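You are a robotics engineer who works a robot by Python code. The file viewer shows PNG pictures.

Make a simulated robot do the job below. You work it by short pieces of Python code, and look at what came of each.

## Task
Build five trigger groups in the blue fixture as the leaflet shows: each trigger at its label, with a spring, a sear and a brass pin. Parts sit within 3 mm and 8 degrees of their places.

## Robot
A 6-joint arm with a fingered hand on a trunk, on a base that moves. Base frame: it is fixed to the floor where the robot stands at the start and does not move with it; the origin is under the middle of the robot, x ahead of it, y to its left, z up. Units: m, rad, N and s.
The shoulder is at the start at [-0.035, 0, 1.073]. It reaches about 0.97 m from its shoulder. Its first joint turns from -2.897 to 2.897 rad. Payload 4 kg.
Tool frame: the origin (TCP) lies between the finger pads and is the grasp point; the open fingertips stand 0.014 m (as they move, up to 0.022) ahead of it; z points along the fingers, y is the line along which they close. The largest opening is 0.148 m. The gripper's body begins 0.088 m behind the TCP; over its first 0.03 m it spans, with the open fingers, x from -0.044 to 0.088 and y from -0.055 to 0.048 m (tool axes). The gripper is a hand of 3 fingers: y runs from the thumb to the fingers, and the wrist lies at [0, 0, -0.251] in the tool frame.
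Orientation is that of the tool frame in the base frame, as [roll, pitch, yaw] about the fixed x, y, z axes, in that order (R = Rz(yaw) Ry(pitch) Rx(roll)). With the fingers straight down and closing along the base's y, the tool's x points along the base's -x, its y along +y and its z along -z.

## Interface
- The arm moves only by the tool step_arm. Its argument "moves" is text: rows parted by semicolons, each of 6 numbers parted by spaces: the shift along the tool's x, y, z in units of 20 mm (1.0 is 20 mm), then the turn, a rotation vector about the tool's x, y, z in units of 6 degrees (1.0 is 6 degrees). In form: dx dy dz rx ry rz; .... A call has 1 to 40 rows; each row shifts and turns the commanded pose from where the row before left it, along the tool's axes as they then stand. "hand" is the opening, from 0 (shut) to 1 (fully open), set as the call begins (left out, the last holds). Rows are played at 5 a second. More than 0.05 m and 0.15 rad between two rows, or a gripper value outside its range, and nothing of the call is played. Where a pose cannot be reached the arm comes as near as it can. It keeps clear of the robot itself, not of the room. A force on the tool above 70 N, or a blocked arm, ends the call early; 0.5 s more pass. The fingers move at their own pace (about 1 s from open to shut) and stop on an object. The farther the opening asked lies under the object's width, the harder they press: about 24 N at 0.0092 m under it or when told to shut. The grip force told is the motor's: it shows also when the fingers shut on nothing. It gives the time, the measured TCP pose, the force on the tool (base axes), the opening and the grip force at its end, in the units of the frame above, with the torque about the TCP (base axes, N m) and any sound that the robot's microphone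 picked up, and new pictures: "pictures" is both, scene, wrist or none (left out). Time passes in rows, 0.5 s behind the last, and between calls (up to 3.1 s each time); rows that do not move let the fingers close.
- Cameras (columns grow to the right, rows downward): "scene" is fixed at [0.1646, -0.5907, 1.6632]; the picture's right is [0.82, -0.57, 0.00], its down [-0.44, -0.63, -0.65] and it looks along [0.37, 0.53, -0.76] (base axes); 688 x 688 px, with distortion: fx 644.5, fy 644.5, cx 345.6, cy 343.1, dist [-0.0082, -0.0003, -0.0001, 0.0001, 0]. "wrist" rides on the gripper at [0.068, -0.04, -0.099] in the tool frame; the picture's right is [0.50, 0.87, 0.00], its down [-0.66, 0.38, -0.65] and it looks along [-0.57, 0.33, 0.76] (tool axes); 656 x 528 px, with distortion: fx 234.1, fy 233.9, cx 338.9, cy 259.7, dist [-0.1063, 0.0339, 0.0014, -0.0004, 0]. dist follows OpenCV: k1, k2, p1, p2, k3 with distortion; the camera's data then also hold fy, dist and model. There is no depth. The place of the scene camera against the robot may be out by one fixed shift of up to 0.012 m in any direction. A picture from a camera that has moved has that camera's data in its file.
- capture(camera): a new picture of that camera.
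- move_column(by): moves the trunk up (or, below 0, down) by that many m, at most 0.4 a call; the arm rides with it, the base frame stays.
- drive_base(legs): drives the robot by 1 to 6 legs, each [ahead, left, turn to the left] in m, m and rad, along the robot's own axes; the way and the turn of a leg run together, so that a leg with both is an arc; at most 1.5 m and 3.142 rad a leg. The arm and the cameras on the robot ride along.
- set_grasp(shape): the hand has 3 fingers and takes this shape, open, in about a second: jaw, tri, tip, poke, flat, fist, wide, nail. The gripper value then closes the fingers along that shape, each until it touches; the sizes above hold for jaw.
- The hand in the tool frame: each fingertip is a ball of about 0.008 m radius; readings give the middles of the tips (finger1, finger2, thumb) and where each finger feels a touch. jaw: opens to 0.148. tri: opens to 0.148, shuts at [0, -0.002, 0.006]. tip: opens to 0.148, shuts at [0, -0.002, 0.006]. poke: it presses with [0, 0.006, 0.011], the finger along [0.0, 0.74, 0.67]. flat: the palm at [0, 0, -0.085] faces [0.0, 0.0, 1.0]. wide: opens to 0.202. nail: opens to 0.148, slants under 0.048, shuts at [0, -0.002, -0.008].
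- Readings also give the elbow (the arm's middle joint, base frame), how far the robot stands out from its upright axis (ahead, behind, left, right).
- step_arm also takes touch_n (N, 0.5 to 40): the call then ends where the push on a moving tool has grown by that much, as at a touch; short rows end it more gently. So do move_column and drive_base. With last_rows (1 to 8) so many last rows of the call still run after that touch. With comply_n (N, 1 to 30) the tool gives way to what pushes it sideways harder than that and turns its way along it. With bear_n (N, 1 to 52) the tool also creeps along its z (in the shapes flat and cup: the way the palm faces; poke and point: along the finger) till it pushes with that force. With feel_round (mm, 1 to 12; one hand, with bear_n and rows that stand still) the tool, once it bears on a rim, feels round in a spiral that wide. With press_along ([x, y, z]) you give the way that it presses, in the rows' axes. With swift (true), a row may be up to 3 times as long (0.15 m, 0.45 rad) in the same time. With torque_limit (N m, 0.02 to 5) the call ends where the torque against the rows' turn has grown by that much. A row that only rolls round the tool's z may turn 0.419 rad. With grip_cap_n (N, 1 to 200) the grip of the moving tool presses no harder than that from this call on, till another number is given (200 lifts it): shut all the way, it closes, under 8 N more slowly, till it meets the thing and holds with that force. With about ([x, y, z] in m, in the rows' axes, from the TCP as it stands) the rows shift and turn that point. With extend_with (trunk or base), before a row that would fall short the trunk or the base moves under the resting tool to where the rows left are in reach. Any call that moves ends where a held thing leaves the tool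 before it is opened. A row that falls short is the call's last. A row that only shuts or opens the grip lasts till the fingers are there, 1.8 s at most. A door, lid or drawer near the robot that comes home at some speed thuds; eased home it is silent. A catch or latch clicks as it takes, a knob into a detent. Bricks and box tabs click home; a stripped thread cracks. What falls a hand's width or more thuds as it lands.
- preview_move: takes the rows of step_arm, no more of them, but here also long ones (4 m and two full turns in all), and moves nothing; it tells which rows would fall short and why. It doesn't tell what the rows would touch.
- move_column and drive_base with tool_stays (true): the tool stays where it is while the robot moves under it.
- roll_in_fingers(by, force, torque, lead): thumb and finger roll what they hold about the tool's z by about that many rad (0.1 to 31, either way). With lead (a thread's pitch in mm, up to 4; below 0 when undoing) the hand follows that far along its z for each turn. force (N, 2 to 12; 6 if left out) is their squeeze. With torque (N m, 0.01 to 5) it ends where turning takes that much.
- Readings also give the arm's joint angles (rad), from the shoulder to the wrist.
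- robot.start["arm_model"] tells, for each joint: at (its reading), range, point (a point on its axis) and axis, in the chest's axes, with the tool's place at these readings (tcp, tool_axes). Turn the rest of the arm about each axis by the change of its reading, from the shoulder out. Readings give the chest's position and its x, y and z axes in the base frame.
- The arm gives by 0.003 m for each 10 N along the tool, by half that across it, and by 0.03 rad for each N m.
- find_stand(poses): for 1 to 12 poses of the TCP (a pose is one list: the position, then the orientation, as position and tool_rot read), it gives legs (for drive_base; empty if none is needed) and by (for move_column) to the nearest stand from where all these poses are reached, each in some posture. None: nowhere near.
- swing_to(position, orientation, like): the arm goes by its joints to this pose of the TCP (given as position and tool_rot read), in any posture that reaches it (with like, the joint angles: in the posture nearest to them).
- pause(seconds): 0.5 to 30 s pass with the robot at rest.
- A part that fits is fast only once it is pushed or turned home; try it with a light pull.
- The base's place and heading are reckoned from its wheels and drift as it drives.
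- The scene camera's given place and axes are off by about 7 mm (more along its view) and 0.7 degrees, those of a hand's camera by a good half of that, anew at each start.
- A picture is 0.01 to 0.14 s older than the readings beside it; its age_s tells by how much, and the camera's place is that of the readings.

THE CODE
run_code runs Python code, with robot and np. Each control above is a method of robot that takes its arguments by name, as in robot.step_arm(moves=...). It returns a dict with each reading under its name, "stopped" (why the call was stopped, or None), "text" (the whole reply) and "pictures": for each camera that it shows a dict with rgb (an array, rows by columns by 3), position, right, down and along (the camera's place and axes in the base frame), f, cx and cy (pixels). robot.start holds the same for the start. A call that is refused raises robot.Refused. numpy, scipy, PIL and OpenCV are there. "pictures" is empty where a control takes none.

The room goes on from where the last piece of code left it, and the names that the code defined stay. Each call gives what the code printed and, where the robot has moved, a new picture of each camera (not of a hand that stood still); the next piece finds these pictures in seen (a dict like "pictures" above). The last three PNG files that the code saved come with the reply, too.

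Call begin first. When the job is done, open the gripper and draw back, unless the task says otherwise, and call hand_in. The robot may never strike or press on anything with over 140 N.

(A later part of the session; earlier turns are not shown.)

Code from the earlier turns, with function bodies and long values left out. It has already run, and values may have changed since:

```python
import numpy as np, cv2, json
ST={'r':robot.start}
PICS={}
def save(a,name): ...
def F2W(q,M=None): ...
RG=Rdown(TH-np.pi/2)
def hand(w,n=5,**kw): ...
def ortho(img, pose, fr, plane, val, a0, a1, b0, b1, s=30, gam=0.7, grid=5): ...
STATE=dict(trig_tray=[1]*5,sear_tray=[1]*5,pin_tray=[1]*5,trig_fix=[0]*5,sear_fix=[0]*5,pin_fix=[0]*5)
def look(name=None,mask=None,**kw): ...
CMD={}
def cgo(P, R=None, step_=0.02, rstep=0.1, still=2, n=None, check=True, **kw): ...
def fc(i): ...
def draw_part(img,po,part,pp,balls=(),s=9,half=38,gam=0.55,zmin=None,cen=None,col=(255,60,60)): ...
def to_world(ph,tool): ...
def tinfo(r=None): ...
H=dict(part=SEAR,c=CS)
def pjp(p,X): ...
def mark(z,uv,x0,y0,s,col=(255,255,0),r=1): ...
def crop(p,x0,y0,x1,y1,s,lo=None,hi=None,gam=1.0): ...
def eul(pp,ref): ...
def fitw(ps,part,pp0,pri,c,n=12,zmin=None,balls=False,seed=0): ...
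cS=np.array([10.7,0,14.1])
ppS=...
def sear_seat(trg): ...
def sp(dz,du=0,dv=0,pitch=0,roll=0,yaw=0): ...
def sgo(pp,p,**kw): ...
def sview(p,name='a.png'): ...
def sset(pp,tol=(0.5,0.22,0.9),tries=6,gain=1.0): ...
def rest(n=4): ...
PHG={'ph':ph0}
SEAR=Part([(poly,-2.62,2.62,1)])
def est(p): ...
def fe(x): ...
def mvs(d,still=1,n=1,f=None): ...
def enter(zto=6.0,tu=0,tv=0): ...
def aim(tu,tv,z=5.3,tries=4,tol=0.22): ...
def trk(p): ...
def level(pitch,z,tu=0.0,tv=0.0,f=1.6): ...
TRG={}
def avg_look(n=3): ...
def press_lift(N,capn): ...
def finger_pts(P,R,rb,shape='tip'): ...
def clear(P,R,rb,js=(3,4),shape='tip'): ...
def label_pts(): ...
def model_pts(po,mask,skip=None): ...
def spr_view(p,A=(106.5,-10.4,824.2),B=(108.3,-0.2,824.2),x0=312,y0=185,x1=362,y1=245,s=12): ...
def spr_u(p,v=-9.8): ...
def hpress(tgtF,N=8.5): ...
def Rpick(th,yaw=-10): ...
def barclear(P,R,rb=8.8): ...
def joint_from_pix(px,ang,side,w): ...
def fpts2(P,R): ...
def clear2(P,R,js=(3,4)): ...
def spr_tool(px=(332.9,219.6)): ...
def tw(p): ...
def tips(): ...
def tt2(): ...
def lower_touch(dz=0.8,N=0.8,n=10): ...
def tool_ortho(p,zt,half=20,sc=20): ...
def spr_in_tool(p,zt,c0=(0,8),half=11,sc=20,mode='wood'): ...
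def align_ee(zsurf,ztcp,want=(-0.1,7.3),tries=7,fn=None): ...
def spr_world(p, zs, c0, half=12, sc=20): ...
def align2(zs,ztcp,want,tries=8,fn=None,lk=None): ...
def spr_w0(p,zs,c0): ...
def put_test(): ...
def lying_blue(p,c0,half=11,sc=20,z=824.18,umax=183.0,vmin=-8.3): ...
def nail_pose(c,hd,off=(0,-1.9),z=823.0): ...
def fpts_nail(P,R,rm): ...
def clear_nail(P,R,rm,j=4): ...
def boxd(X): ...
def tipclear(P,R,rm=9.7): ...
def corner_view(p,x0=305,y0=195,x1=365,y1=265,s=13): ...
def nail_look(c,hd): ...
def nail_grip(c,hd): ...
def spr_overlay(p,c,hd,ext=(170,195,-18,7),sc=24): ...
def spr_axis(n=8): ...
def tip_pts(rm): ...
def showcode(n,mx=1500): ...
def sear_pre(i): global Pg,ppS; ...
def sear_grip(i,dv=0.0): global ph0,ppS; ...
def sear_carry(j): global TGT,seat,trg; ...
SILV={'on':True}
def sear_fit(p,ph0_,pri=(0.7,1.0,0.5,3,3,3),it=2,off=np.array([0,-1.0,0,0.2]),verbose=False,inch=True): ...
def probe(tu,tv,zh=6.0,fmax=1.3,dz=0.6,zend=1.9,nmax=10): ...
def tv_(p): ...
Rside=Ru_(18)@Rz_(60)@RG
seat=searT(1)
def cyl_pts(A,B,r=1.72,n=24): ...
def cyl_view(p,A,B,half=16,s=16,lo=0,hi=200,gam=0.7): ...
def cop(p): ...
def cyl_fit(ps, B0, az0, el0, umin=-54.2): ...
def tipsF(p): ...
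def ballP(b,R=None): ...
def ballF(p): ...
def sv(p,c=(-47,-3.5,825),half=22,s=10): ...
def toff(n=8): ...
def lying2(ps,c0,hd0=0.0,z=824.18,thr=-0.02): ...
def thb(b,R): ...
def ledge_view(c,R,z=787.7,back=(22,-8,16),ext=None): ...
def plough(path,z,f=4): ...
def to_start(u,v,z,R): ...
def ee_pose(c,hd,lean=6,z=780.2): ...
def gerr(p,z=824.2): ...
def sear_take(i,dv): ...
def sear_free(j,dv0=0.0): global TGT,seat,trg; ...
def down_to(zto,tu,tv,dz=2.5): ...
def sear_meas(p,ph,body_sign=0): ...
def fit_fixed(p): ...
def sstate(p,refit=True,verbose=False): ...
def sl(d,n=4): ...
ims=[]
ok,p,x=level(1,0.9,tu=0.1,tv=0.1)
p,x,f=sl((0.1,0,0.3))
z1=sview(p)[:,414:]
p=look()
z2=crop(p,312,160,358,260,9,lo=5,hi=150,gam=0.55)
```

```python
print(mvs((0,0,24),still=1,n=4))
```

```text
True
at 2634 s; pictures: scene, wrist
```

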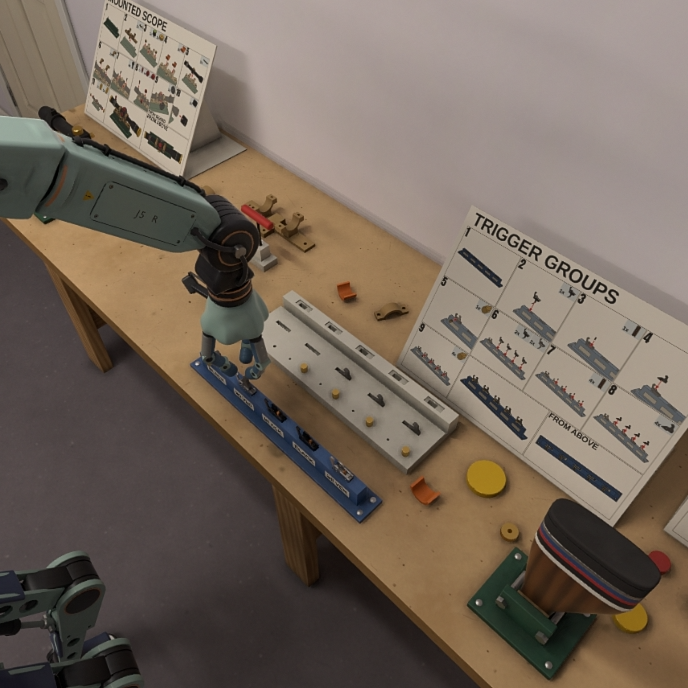

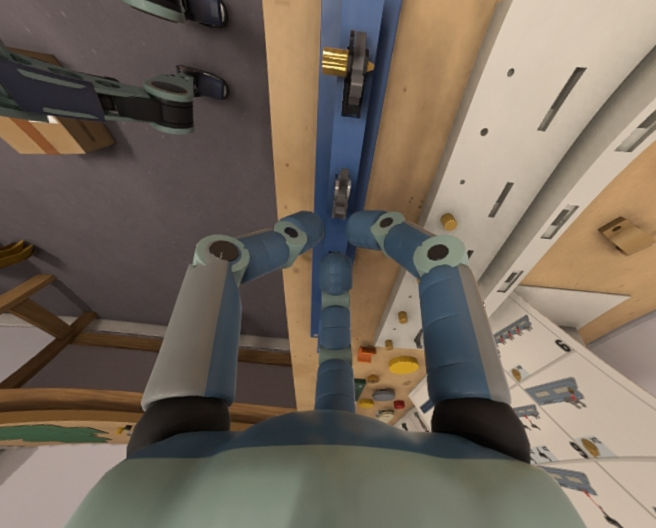

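```python
def sideview(j,du=-2,name=None):
    cgo(np.r_[CMD['P'][:2],max(CMD['P'][2],0.887)],still=0,step_=0.012)
    cgo(F2W((fc(j)+du,35,887)),Rside,still=3); p=avg_look(3)
    if name: PICS[name]=p
    return p
p=sideview(1,name='side1s'); j=1
def side_show(p,j,plane=-5.1,s=16,gam=0.6):
    a=ortho(p['rgb'],p['pose'],F2W,'v',plane,fc(j)-28,fc(j)+24,815,860,s=s,gam=gam); return a
a=side_show(p,1)
st=sear_seat(TRG[1])
b=draw_part(p['rgb'],p['pose'],SEAR,st,s=9,half=40)
save(np.hstack([a,b[:a.shape[0]]]),'a.png')
```

```text
at 2638 s; pictures: scene, wrist, a.png
```

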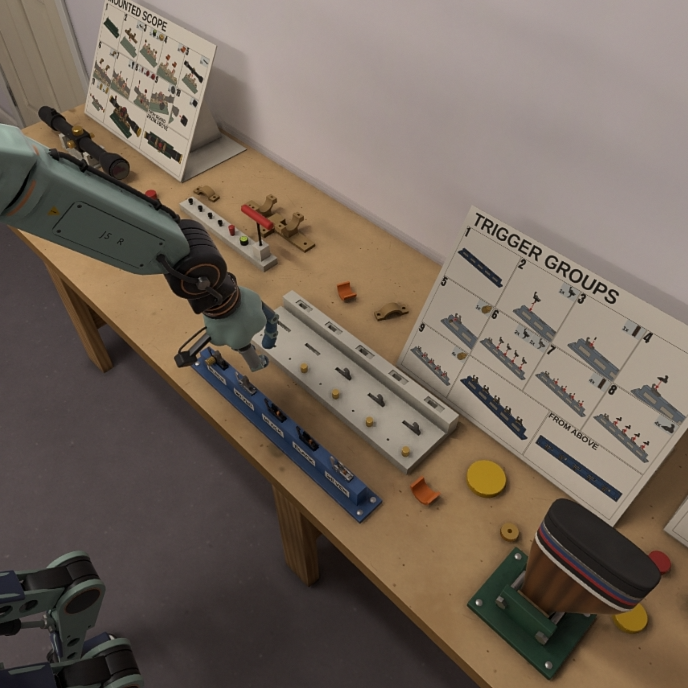

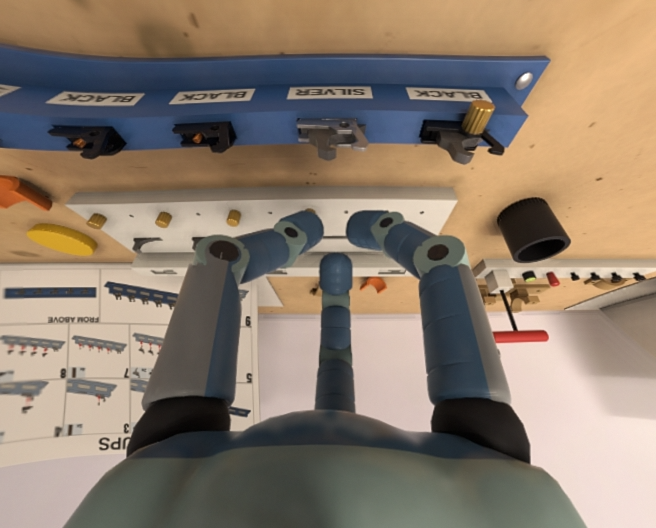

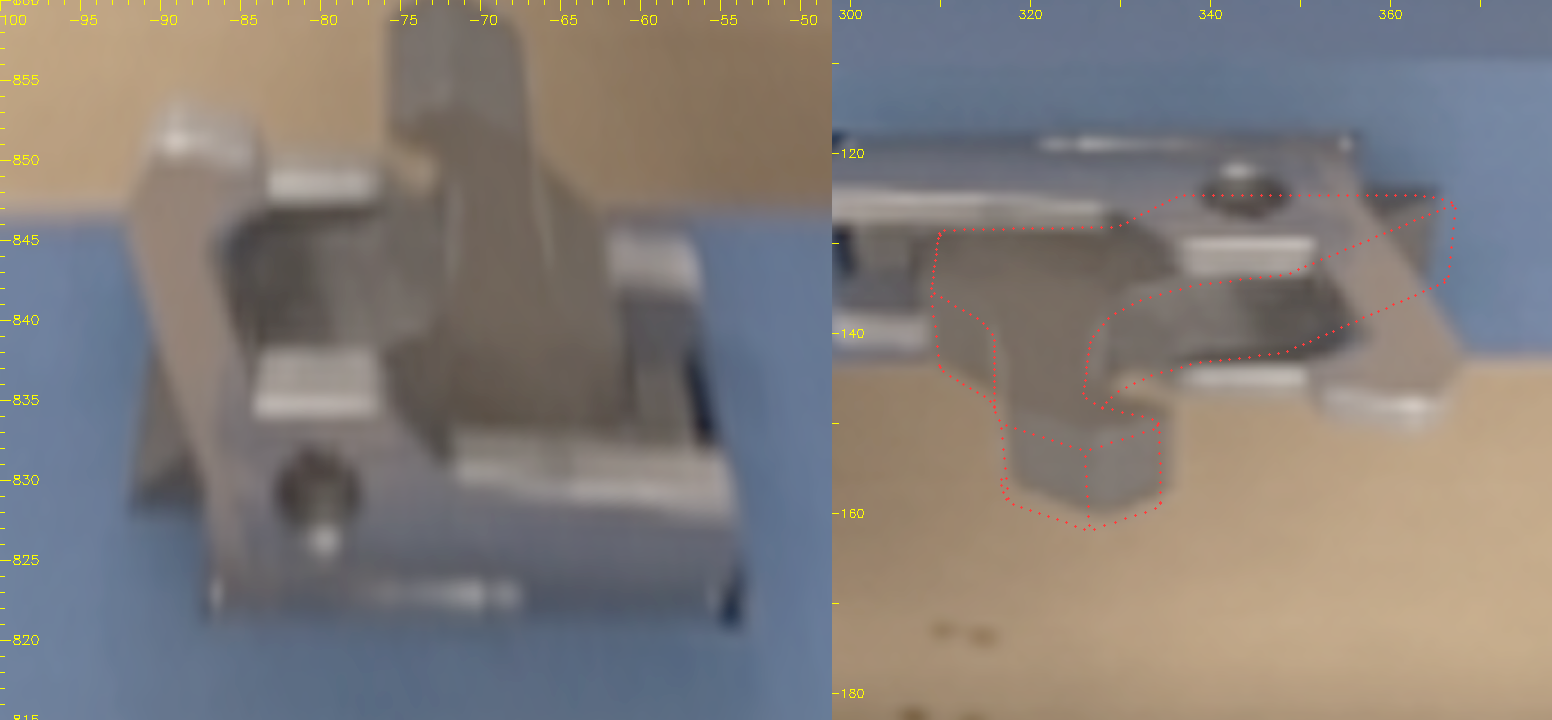

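```python
pp,inf=fitw([p],SEAR,st,(0.8,0.4,0.8,1,4,1),np.zeros(3),n=8)
print((st[0].T@(pp[1]-st[1])*1000).round(2),eul(pp,st).round(1),inf['sc'])
b=draw_part(p['rgb'],p['pose'],SEAR,pp,s=9,half=40)
print(STATE)
STATE['sear_fix'][1]=1
save(b,'a.png')
```

```text
[ 0.67 -0.   -1.1 ] [-1.2 -2.8  0.3] 93.5
{'trig_tray': [0, 0, 0, 0, 0], 'sear_tray': [0, 0, 1, 1, 1], 'pin_tray': [0, 1, 1, 1, 1], 'trig_fix': [1, 1, 1, 1, 1], 'sear_fix': [1, 0, 0, 0, 0], 'pin_fix': [1, 0, 0, 0, 0]}
at 2638 s; pictures: a.png
```

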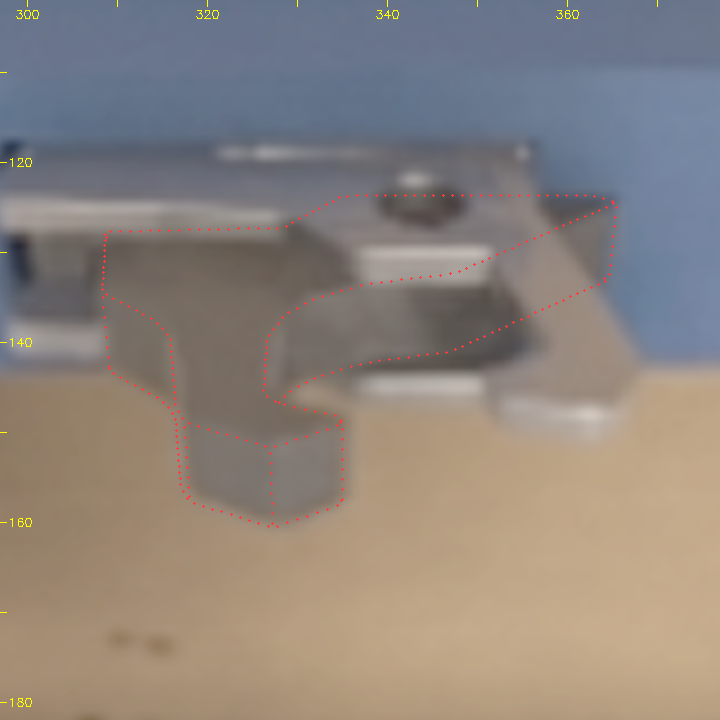

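```python
SILV['on']=False
cgo(np.r_[CMD['P'][:2],0.889],RG,still=0)
p,pw=sear_pre(2)
def pre_view(p,pws):
    z=crop(p,312,150,362,250,9,lo=5,hi=230,gam=0.7); out=[z]
    for pw in pws:
        pts=np.array([pw[0]@np.array([u,v,zz])/1000+pw[1] for u,zz in [(-14.2,-3.4),(-3.3,4.15),(4.2,19.8),(8.3,22),(13.1,19.3)] for v in (-2.62,2.62)])
        out.append(mark(z,pjp(p,pts),312,150,9,col=(255,0,0),r=2))
    return np.hstack(out)
print((ppS[0].T@(pw[1]+pw[0]@cS/1000-ppS[1]-ppS[0]@cS/1000)*1000).round(2),eul(pw,ppS).round(1))
save(pre_view(p,[ppS,pw]),'a.png')
```

```text
[-0.2  -0.01 -0.22] [  7.24  60.01 815.34] {'n': 507, 'inl': 0.86, 'd': [-0.4, -0.5, 0.3, -0.4, -0.1, -0.8], 'sd': [0.08, 0.1, 0.1]} t 2645.5 r [15.7 15.5 14.7] w 13.8 gf 0.1 touch None
res [ 0.33  0.01 -0.22 -0.02 -0.    0.   -0.   -0.05 -0.   -0.03  0.04 -0.32 -0.03  0.17] [-0.67  0.68  0.05 -0.05] [1.14 0.31]
fit d [ 0.08  0.08 -0.05  0.15 -4.76  0.11]
[ 0.08  0.08 -0.05] [ 0.1 -4.8  0.1]
at 2646 s; pictures: scene, wrist, a.png
```

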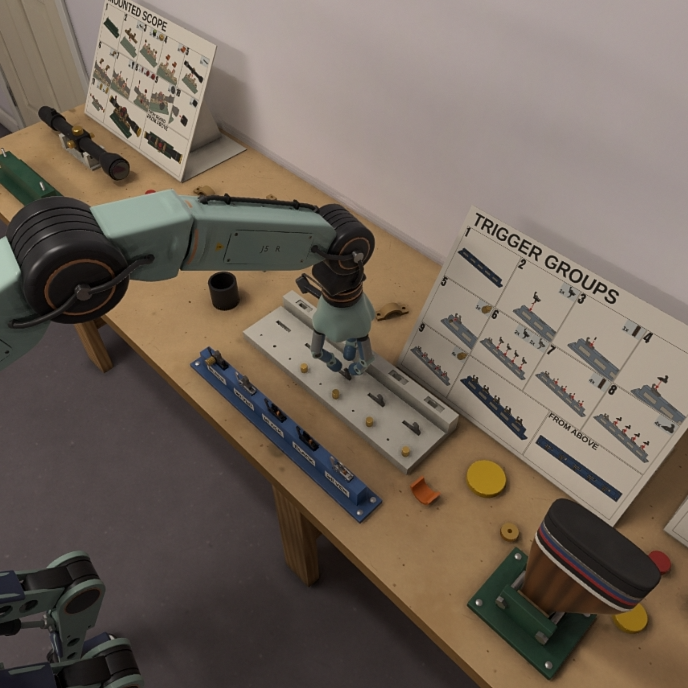

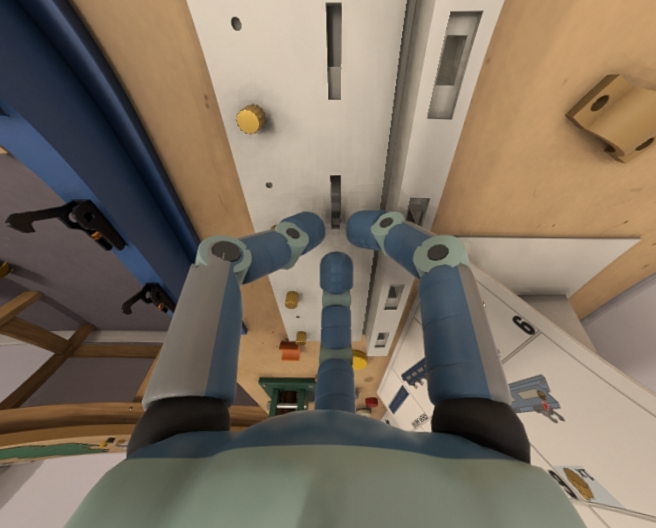

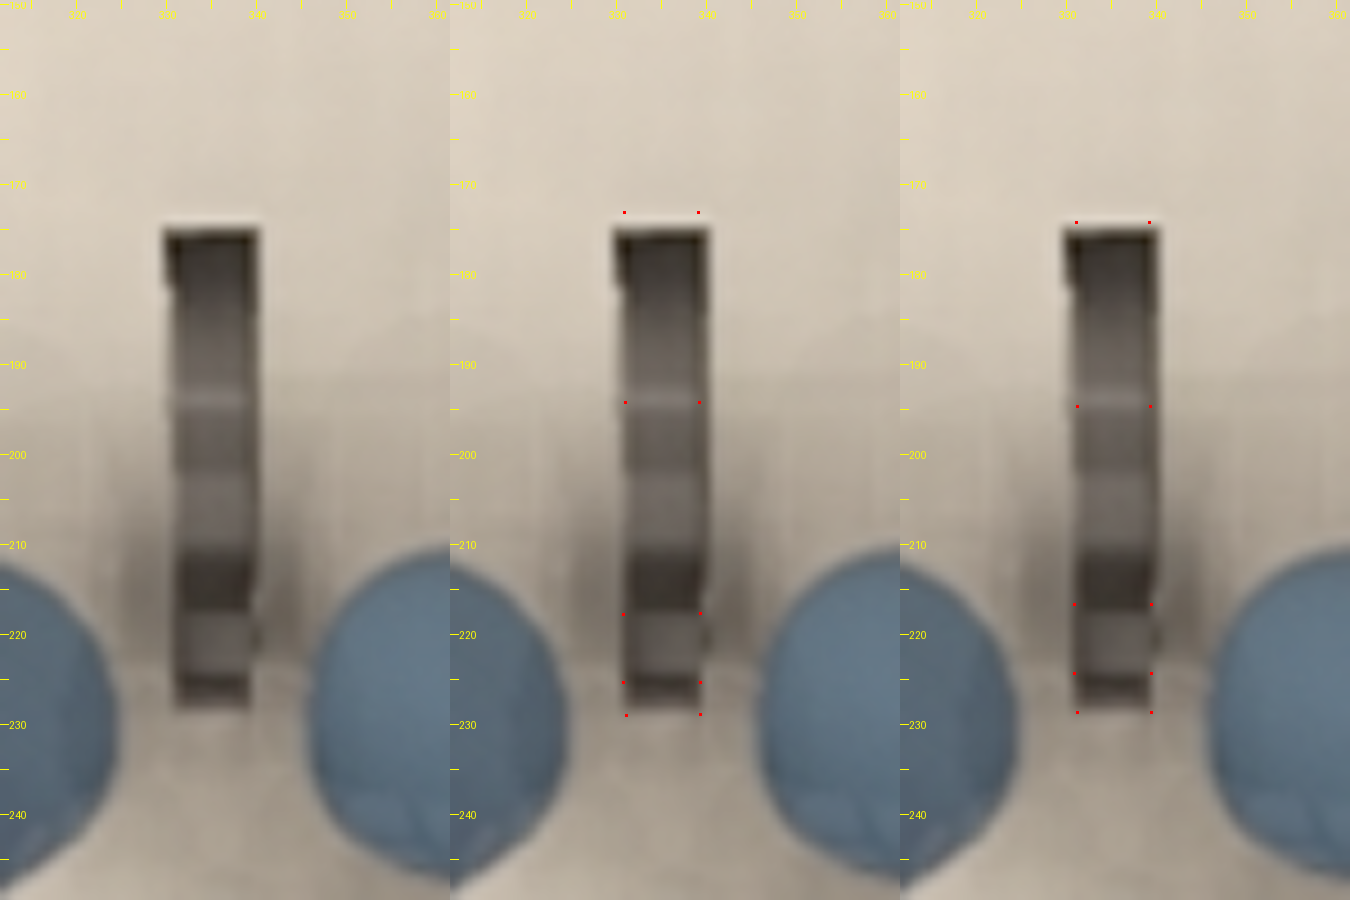

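```python
p=sear_take(2,0.0)
```

```text
e [0.4  0.25 0.7 ] [6.5 0.6 4.8] 0.88 [-0.2, -0.4, -0.2]
  e [-0.32  0.26 -0.33] [ 6.1 -1.2  5. ] 0.9 [0.06, 0.32, -0.09]
t 2648.8 r [15.7 15.5 14.7] w 13.8 gf 0.0 touch None [-0.23  0.25  0.24]
t 2651.5 r [9.9 9.1 7.4] w 2.1 gf 3.4 touch [[2.9, 1.9, 4.7], [-2.7, 1.7, 5.8], [1.6, -2.7, 7.1]]
t 2652.2 r [9.9 9.8 7.4] w 2.1 gf 3.6 touch [[3.1, 1.9, 5.1], [-3.6, 2.2, 6.2], [0.6, -2.8, 6.7]] [  6.91  60.12 815.01] [-0.5  -0.31  0.04]
lift True t 2654.5 r [9.9 9.8 7.4] w 1.7 gf 4.0 touch [[3.4, 3.4, 6.2], [-2.6, 2.1, 6.2], [1.1, -1.2, 5.5]]
res [-0.29  0.16  0.17  0.13  0.    0.03  0.   -0.55  0.   -0.17 -0.19  0.01  0.21 -0.05] [ 0.13 -0.2   0.04 -0.04] [-1.11  0.71]
d [ 0.3   0.36  0.12 -7.38 -0.35 -0.57]
at 2655 s; pictures: scene, wrist, a.png
```

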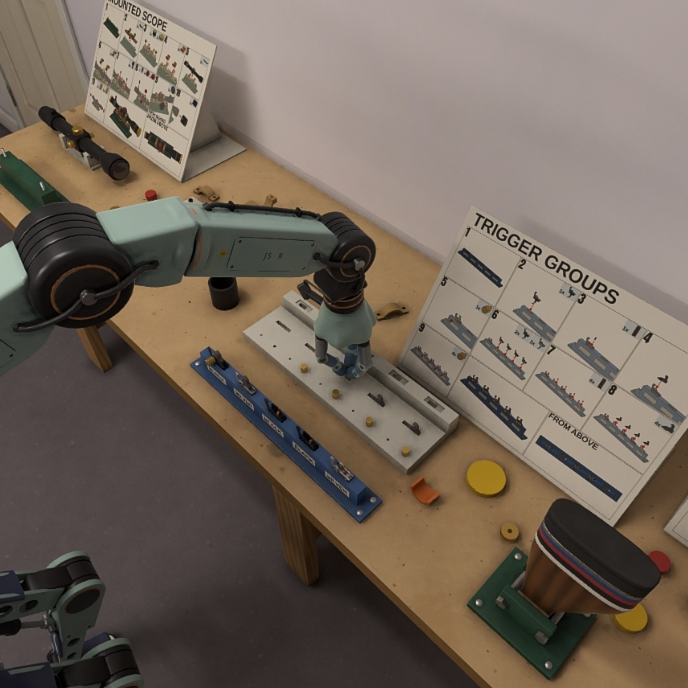

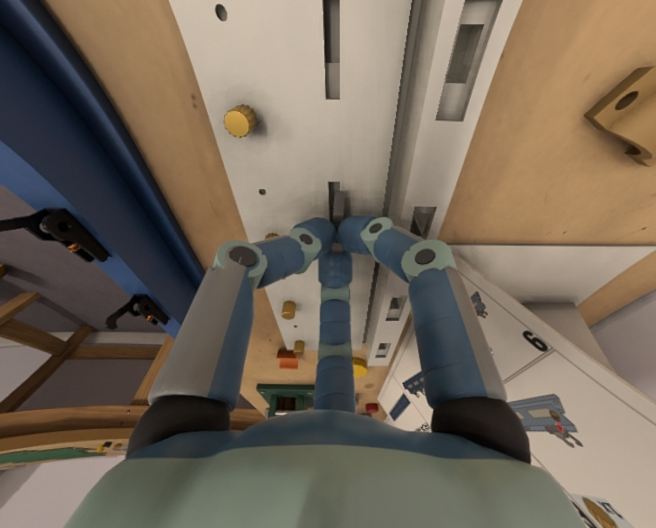

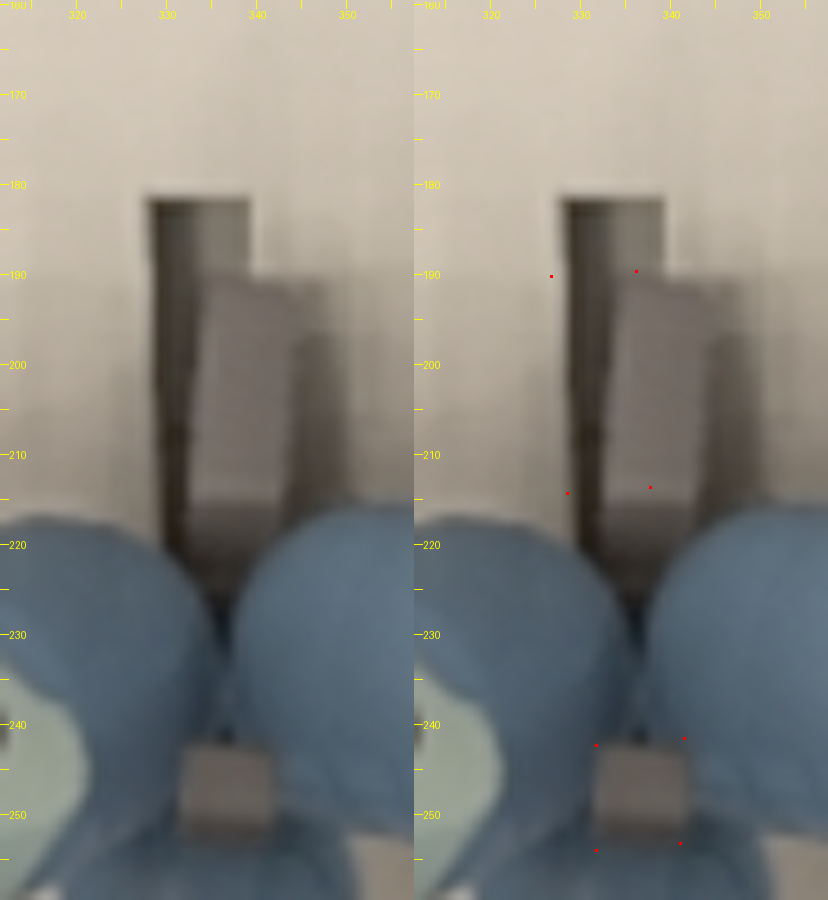

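```python
p=sear_free(2,0.3)
```

```text
t 2659.8 r [10.5  9.2  7.4] w 1.7 gf 4.1 touch [[3.8, 2.8, 6.6], [-3.1, 3.3, 5.8], [0.9, -2.4, 6.7]]
res [-0.73 -0.11 -0.03  0.02 -0.07  0.08  0.51 -0.02  0.34  0.08  0.12  0.18 -0.3  -0.43] [ 0.25 -0.74  0.03  0.1 ] [0.68 0.46]
[ 0.28  1.12  0.08 -0.86 -0.06 -4.01] [-3.9 -6.1 -0.3]
res [-0.74 -0.13 -0.04  0.01 -0.07  0.08  0.52 -0.01  0.37  0.1   0.12  0.18 -0.28 -0.4 ] [ 0.25 -0.74  0.03  0.1 ] [0.68 0.46]
[ 0.29  0.04  0.08 -0.7  -0.06 -3.77] [-3.7 -6.1 -0.1]
at 2660 s; pictures: scene, wrist, a.png
```

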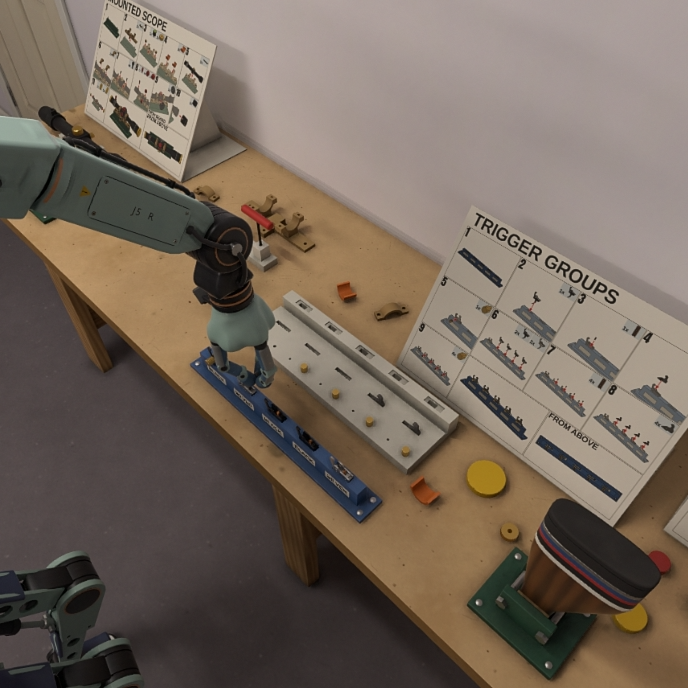

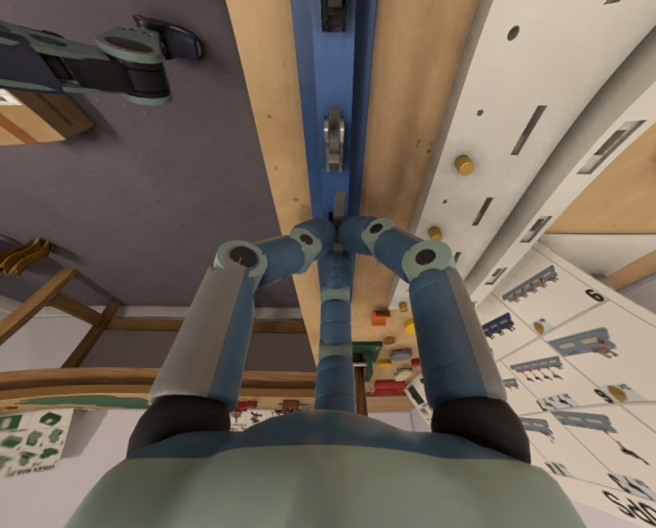

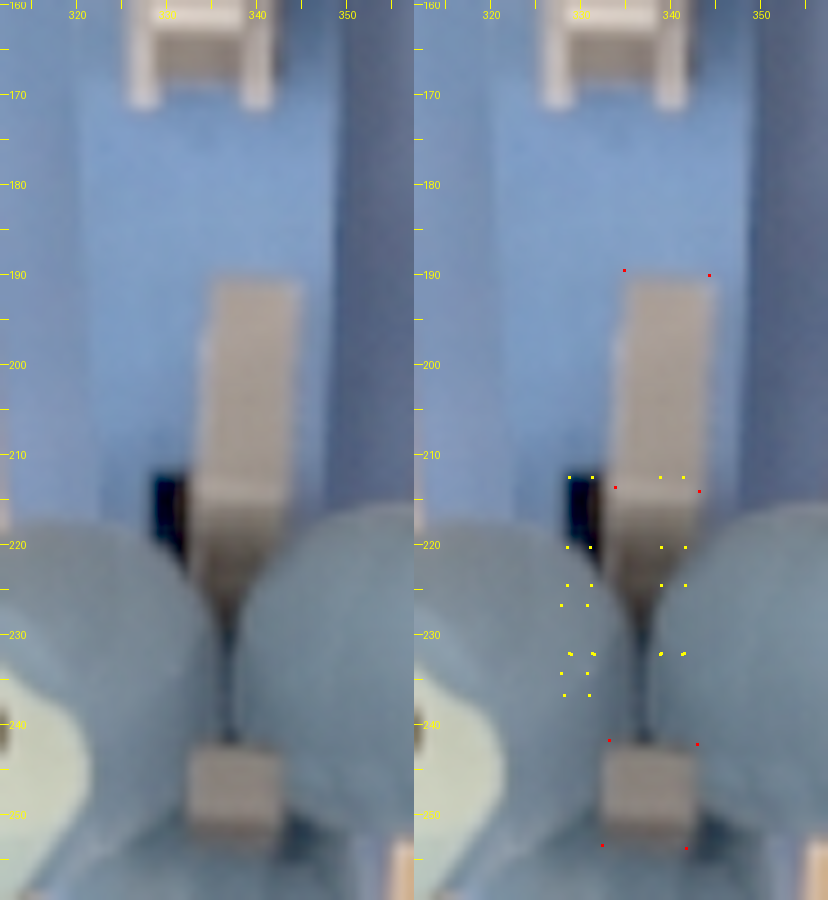

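```python
sgo(sp(35,-38,0.8,pitch=-6),p,still=3); p=avg_look(4)
ph,d=sear_fit(p,H['ph'],verbose=True,it=3,inch=False); H['ph']=ph; PHG['ph']=ph; print(d.round(2),eul(to_world(ph,p['tool']),seat).round(1)); z1=sview(p)[:,414:]
sgo(sp(32,0,0.9,pitch=-6),p,still=2,step_=0.01)
p,e=sset(sp(29,0,0.8,pitch=-6)); print(e.round(2),tinfo())
save(np.hstack([z1,sview(p)]),'a.png')
```

```text
res [-0.61 -0.12 -0.1  -0.05 -0.03  0.22  0.68  0.09  0.38 -0.05  0.11  0.24 -0.22 -0.91] [ 0.46 -0.47  0.12 -0.1 ] [0.71 0.51]
[ 0.03 -0.12  0.11 -0.57 -0.03 -0.96] [-1.1 -6.2 -0.5]
  pocket [-0.4   0.97 34.76] hole [-0.47  0.93 33.27] v nose 0.96 head 0.66 ypr [ 0.1 -6.5  0.8] Fz 0.3
  pocket [ 0.92  1.33 31.42] hole [ 0.84  1.15 29.83] v nose 1.04 head 0.98 ypr [ 0.7 -7.   0.7] Fz 0.4
  pocket [ 0.31  0.74 31.47] hole [ 0.23  0.55 29.85] v nose 0.39 head 0.57 ypr [ 0.8 -7.1  0.2] Fz -0.5
  pocket [ 0.48  0.49 30.38] hole [ 0.41  0.44 28.78] v nose 0.41 head 0.42 ypr [ 0.2 -7.   0.1] Fz -1.2
  pocket [-0.57  1.71 30.17] hole [-0.64  1.44 28.56] v nose 1.25 head 1.35 ypr [ 1.1 -7.   0.6] Fz -0.8
  pocket [ 0.93  1.92 29.42] hole [ 0.86  1.55 27.77] v nose 1.28 head 1.41 ypr [ 1.5 -7.2  0.9] Fz -0.6
[-0.94 -0.82  1.22] t 2664.7 r [11.3  9.2  7.4] w 2.0 gf 4.1 touch [[3.2, 3.3, 5.8], [-2.4, 2.9, 6.0], [1.0, -2.0, 6.4]]
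at 2665 s; pictures: scene, wrist, a.png
```

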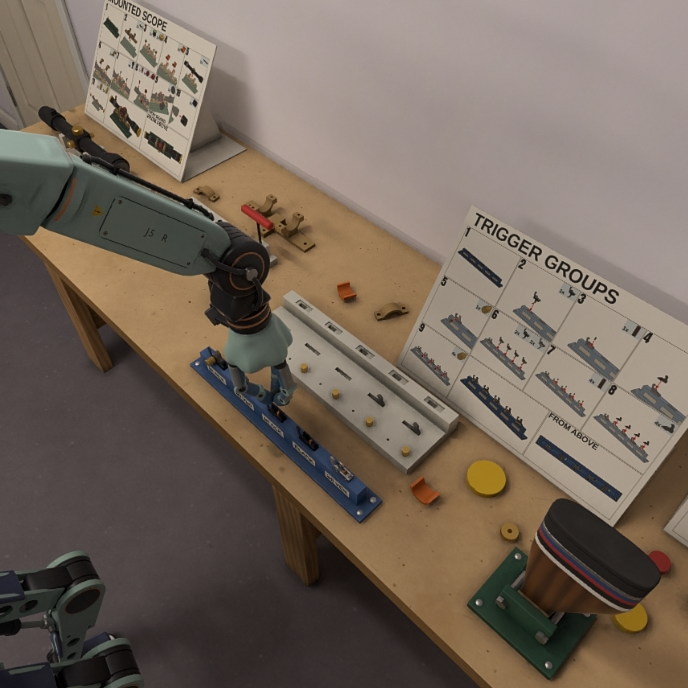

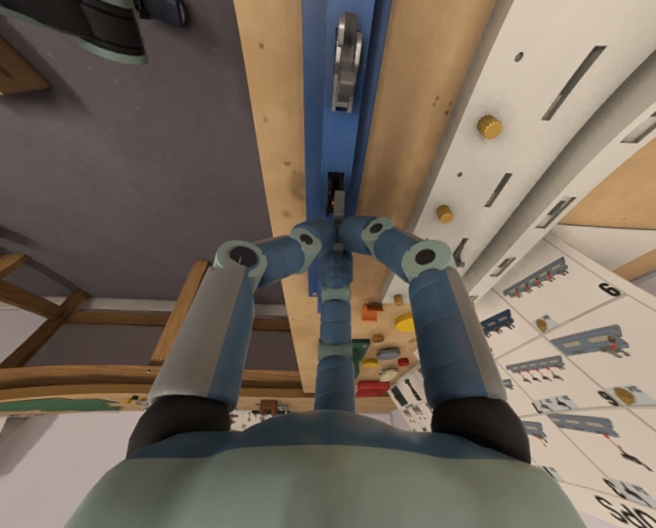

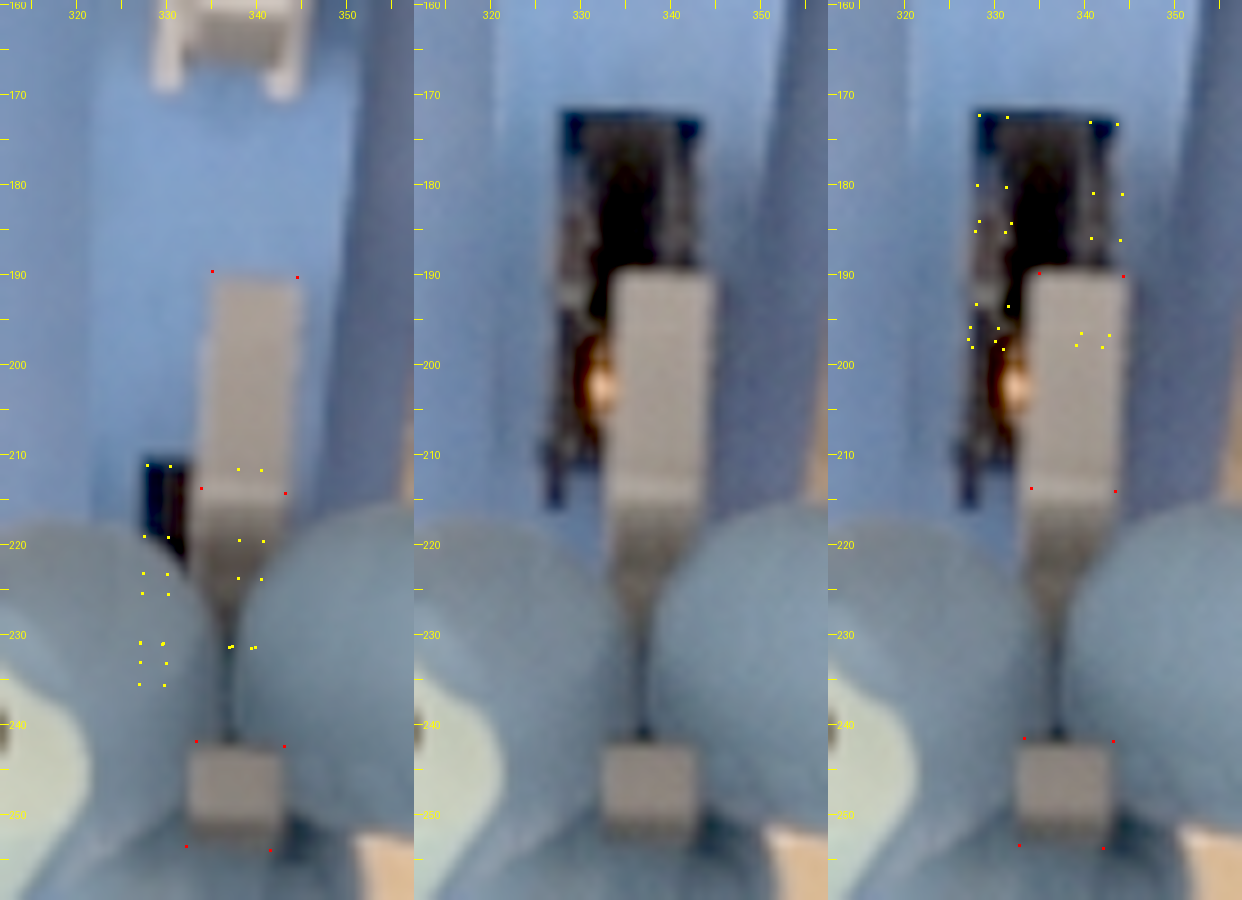

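```python
ok=down_to(13.5,0,0.75,dz=3)
p=look(); print(ok,np.round(trk(p),2),tinfo()); save(sview(p),'a.png')
```

```text
down True u 0.22 v 0.72 z 26.91 | vp 0.97 head 0.65 mid 0.63 nose 0.58 pitch -7.1 tcp [ -0.26  -0.82 876.66] [ 0.9 -7.1  0.5]
down True u -0.45 v 1.13 z 22.51 | vp 1.47 head 1.01 mid 1.03 nose 0.98 pitch -7.4 tcp [ -1.01  -0.21 872.25] [ 1.2 -7.4  0.8]
down True u 0.25 v 0.53 z 20.19 | vp 0.87 head 0.39 mid 0.44 nose 0.41 pitch -7.2 tcp [ -0.27  -0.84 869.97] [ 1.1 -7.2  0.9]
down True u -0.34 v 1.15 z 17.27 | vp 1.40 head 1.06 mid 1.07 nose 1.03 pitch -7.1 tcp [ -0.85  -0.14 867.02] [ 0.9 -7.1  0.6]
down True u -1.13 v 0.55 z 14.38 | vp 0.88 head 0.40 mid 0.49 nose 0.48 pitch -6.9 tcp [ -1.62  -0.78 864.19] [ 1.  -6.9  0.9]
down True u 0.08 v 0.98 z 13.65 | vp 1.36 head 0.79 mid 0.91 nose 0.91 pitch -7.1 tcp [ -0.44  -0.41 863.45] [ 1.1 -7.1  1.1]
True [1.18 0.94] t 2670.7 r [8.6 9.3 7.4] w 2.0 gf 3.9 touch [[3.0, 3.0, 6.5], [-3.3, 2.5, 6.4], [1.3, -1.9, 5.9]]
at 2671 s; pictures: scene, wrist, a.png
```

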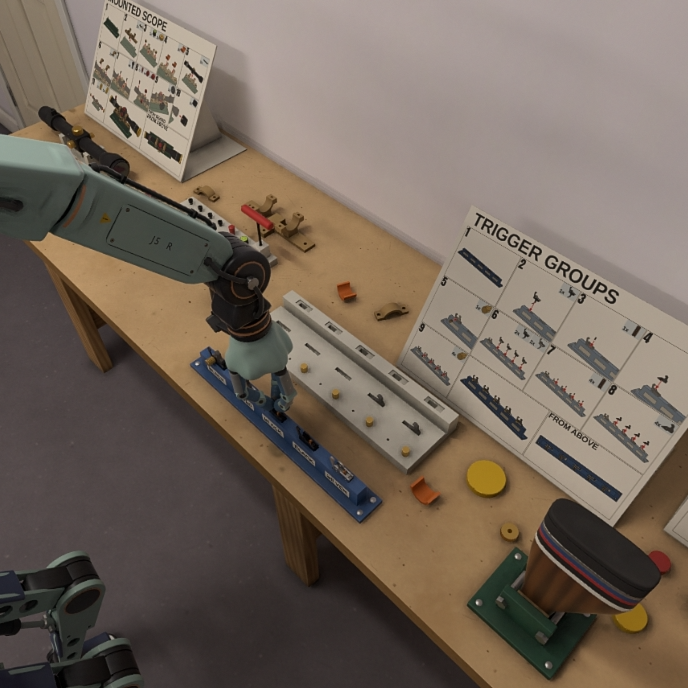

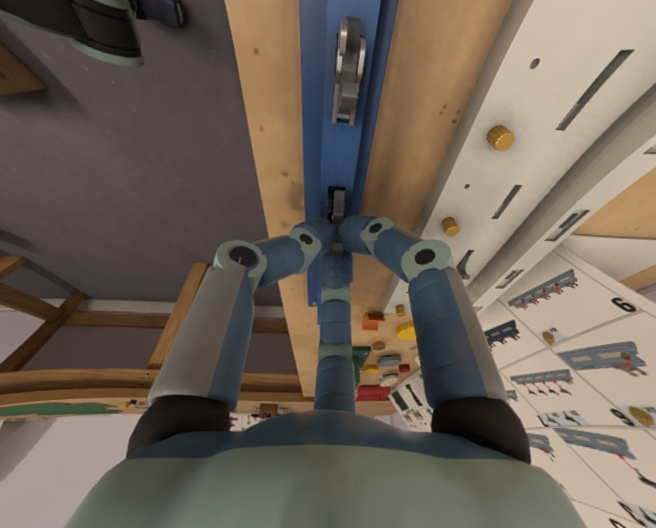

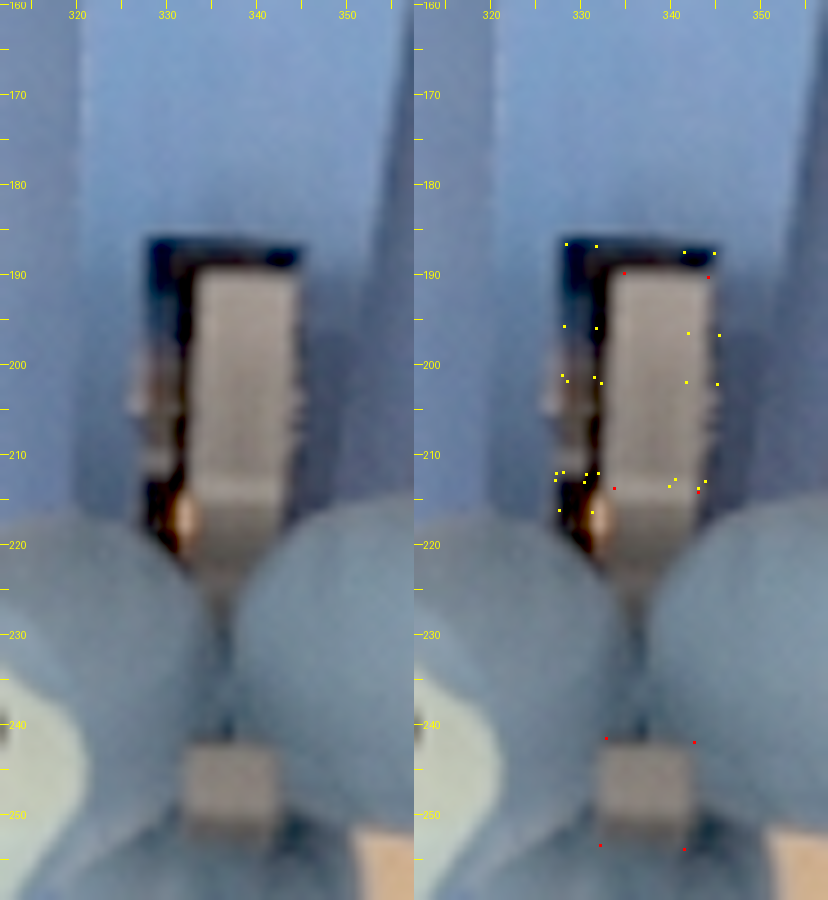

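```python
x=aim(-0.2,0.2,z=12.3); print(fe(x)); p=look(); z1=sview(p)[:,414:]
ok=enter(6.5,-0.1,0.15)
p=look(); print(ok,tinfo()); save(np.hstack([z1,sview(p)]),'a.png')
```

```text
u -0.06 v 0.41 z 12.57 | vp 0.69 head -0.61 mid 1.24 nose 2.10 pitch -5.8 tcp [ -0.49  -1.8  862.31]
enter True u 0.04 v 0.01 z 11.26 | vp 0.34 head -0.70 mid 0.49 nose 1.02 pitch -6.1 tcp [ -0.43  -1.8  860.98]
enter False u 0.03 v -0.14 z 10.72 | vp 0.06 head -0.85 mid 0.44 nose 1.04 pitch -4.7 tcp [ -0.3   -1.83 860.5 ]
False t 2674.1 r [ 9.3 10.1  7.4] w 2.8 gf 3.9 touch [[4.8, 2.0, 6.7], [-3.6, 4.1, 6.0], [0.5, -1.8, 5.9]]
at 2674 s; pictures: scene, wrist, a.png
```

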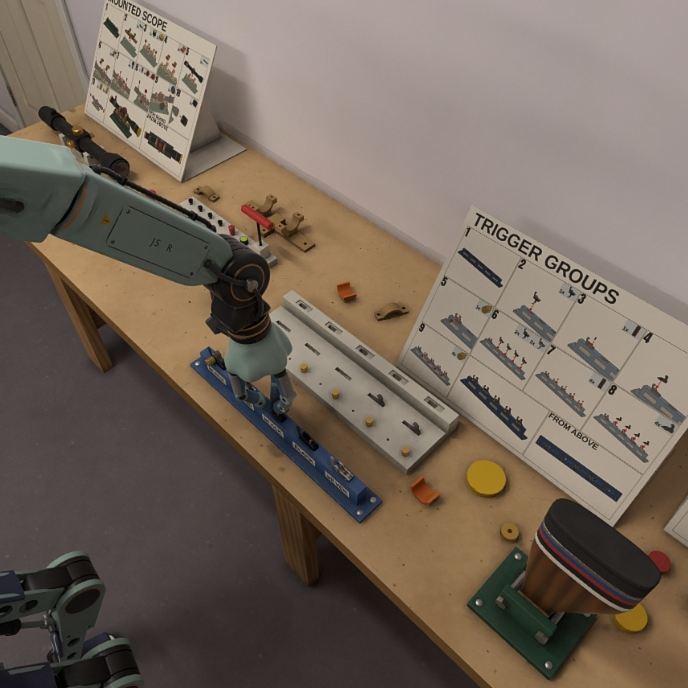

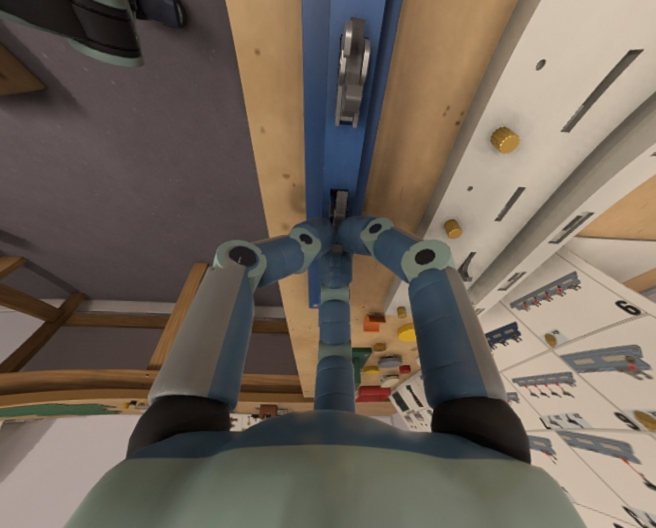

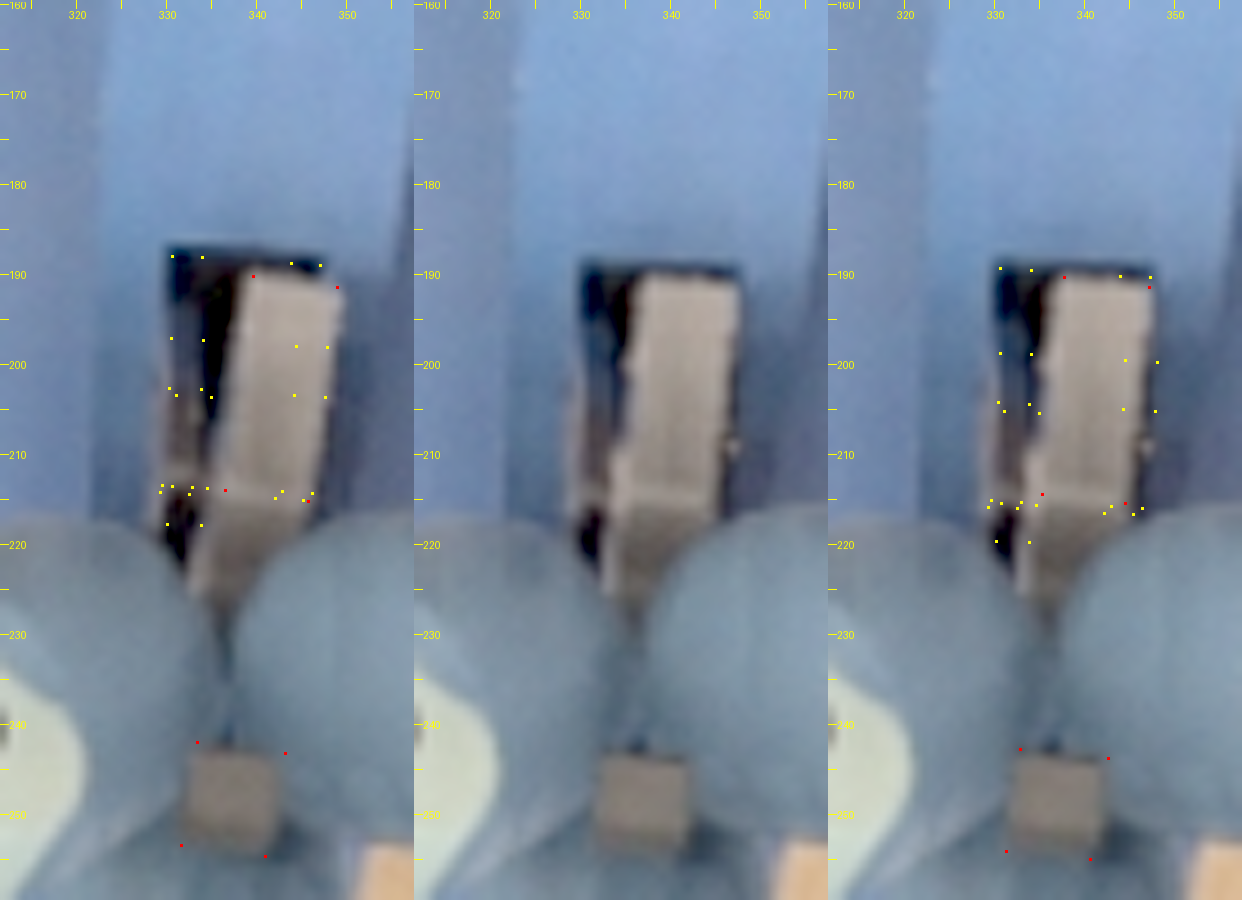

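```python
mvs((0,0,1.6),still=2,n=2); ims=[]
for k in range(2):
    p=look(); x=est(p); print(fe(x),eul(to_world(H['ph'],p['tool']),seat).round(1),rest(2),tinfo()); ims.append(sview(p)[:,414:])
save(np.hstack(ims),'a.png')
```

```text
u 0.10 v -0.04 z 11.75 | vp 0.39 head -0.79 mid 0.43 nose 0.95 pitch -6.0 tcp [ -0.35  -1.83 861.46] [-0.9 -6.   3.4] [ 0.2  -0.06 -0.25] t 2675.7 r [ 9.3 10.1  7.4] w 2.8 gf 3.7 touch [[2.4, 2.8, 6.6], [-3.6, 2.6, 7.1], [1.2, -1.7, 6.2]]
u -0.43 v -0.04 z 11.68 | vp 0.34 head -0.73 mid 0.40 nose 0.89 pitch -4.9 tcp [ -0.33  -1.81 861.48] [-0.9 -4.9  3.1] [ 0.25 -0.31  0.02] t 2676.4 r [ 9.3 10.1  7.4] w 2.8 gf 3.9 touch [[2.7, 3.6, 5.2], [-3.0, 2.9, 7.0], [1.6, -2.3, 6.1]]
at 2676 s; pictures: scene, wrist, a.png
```

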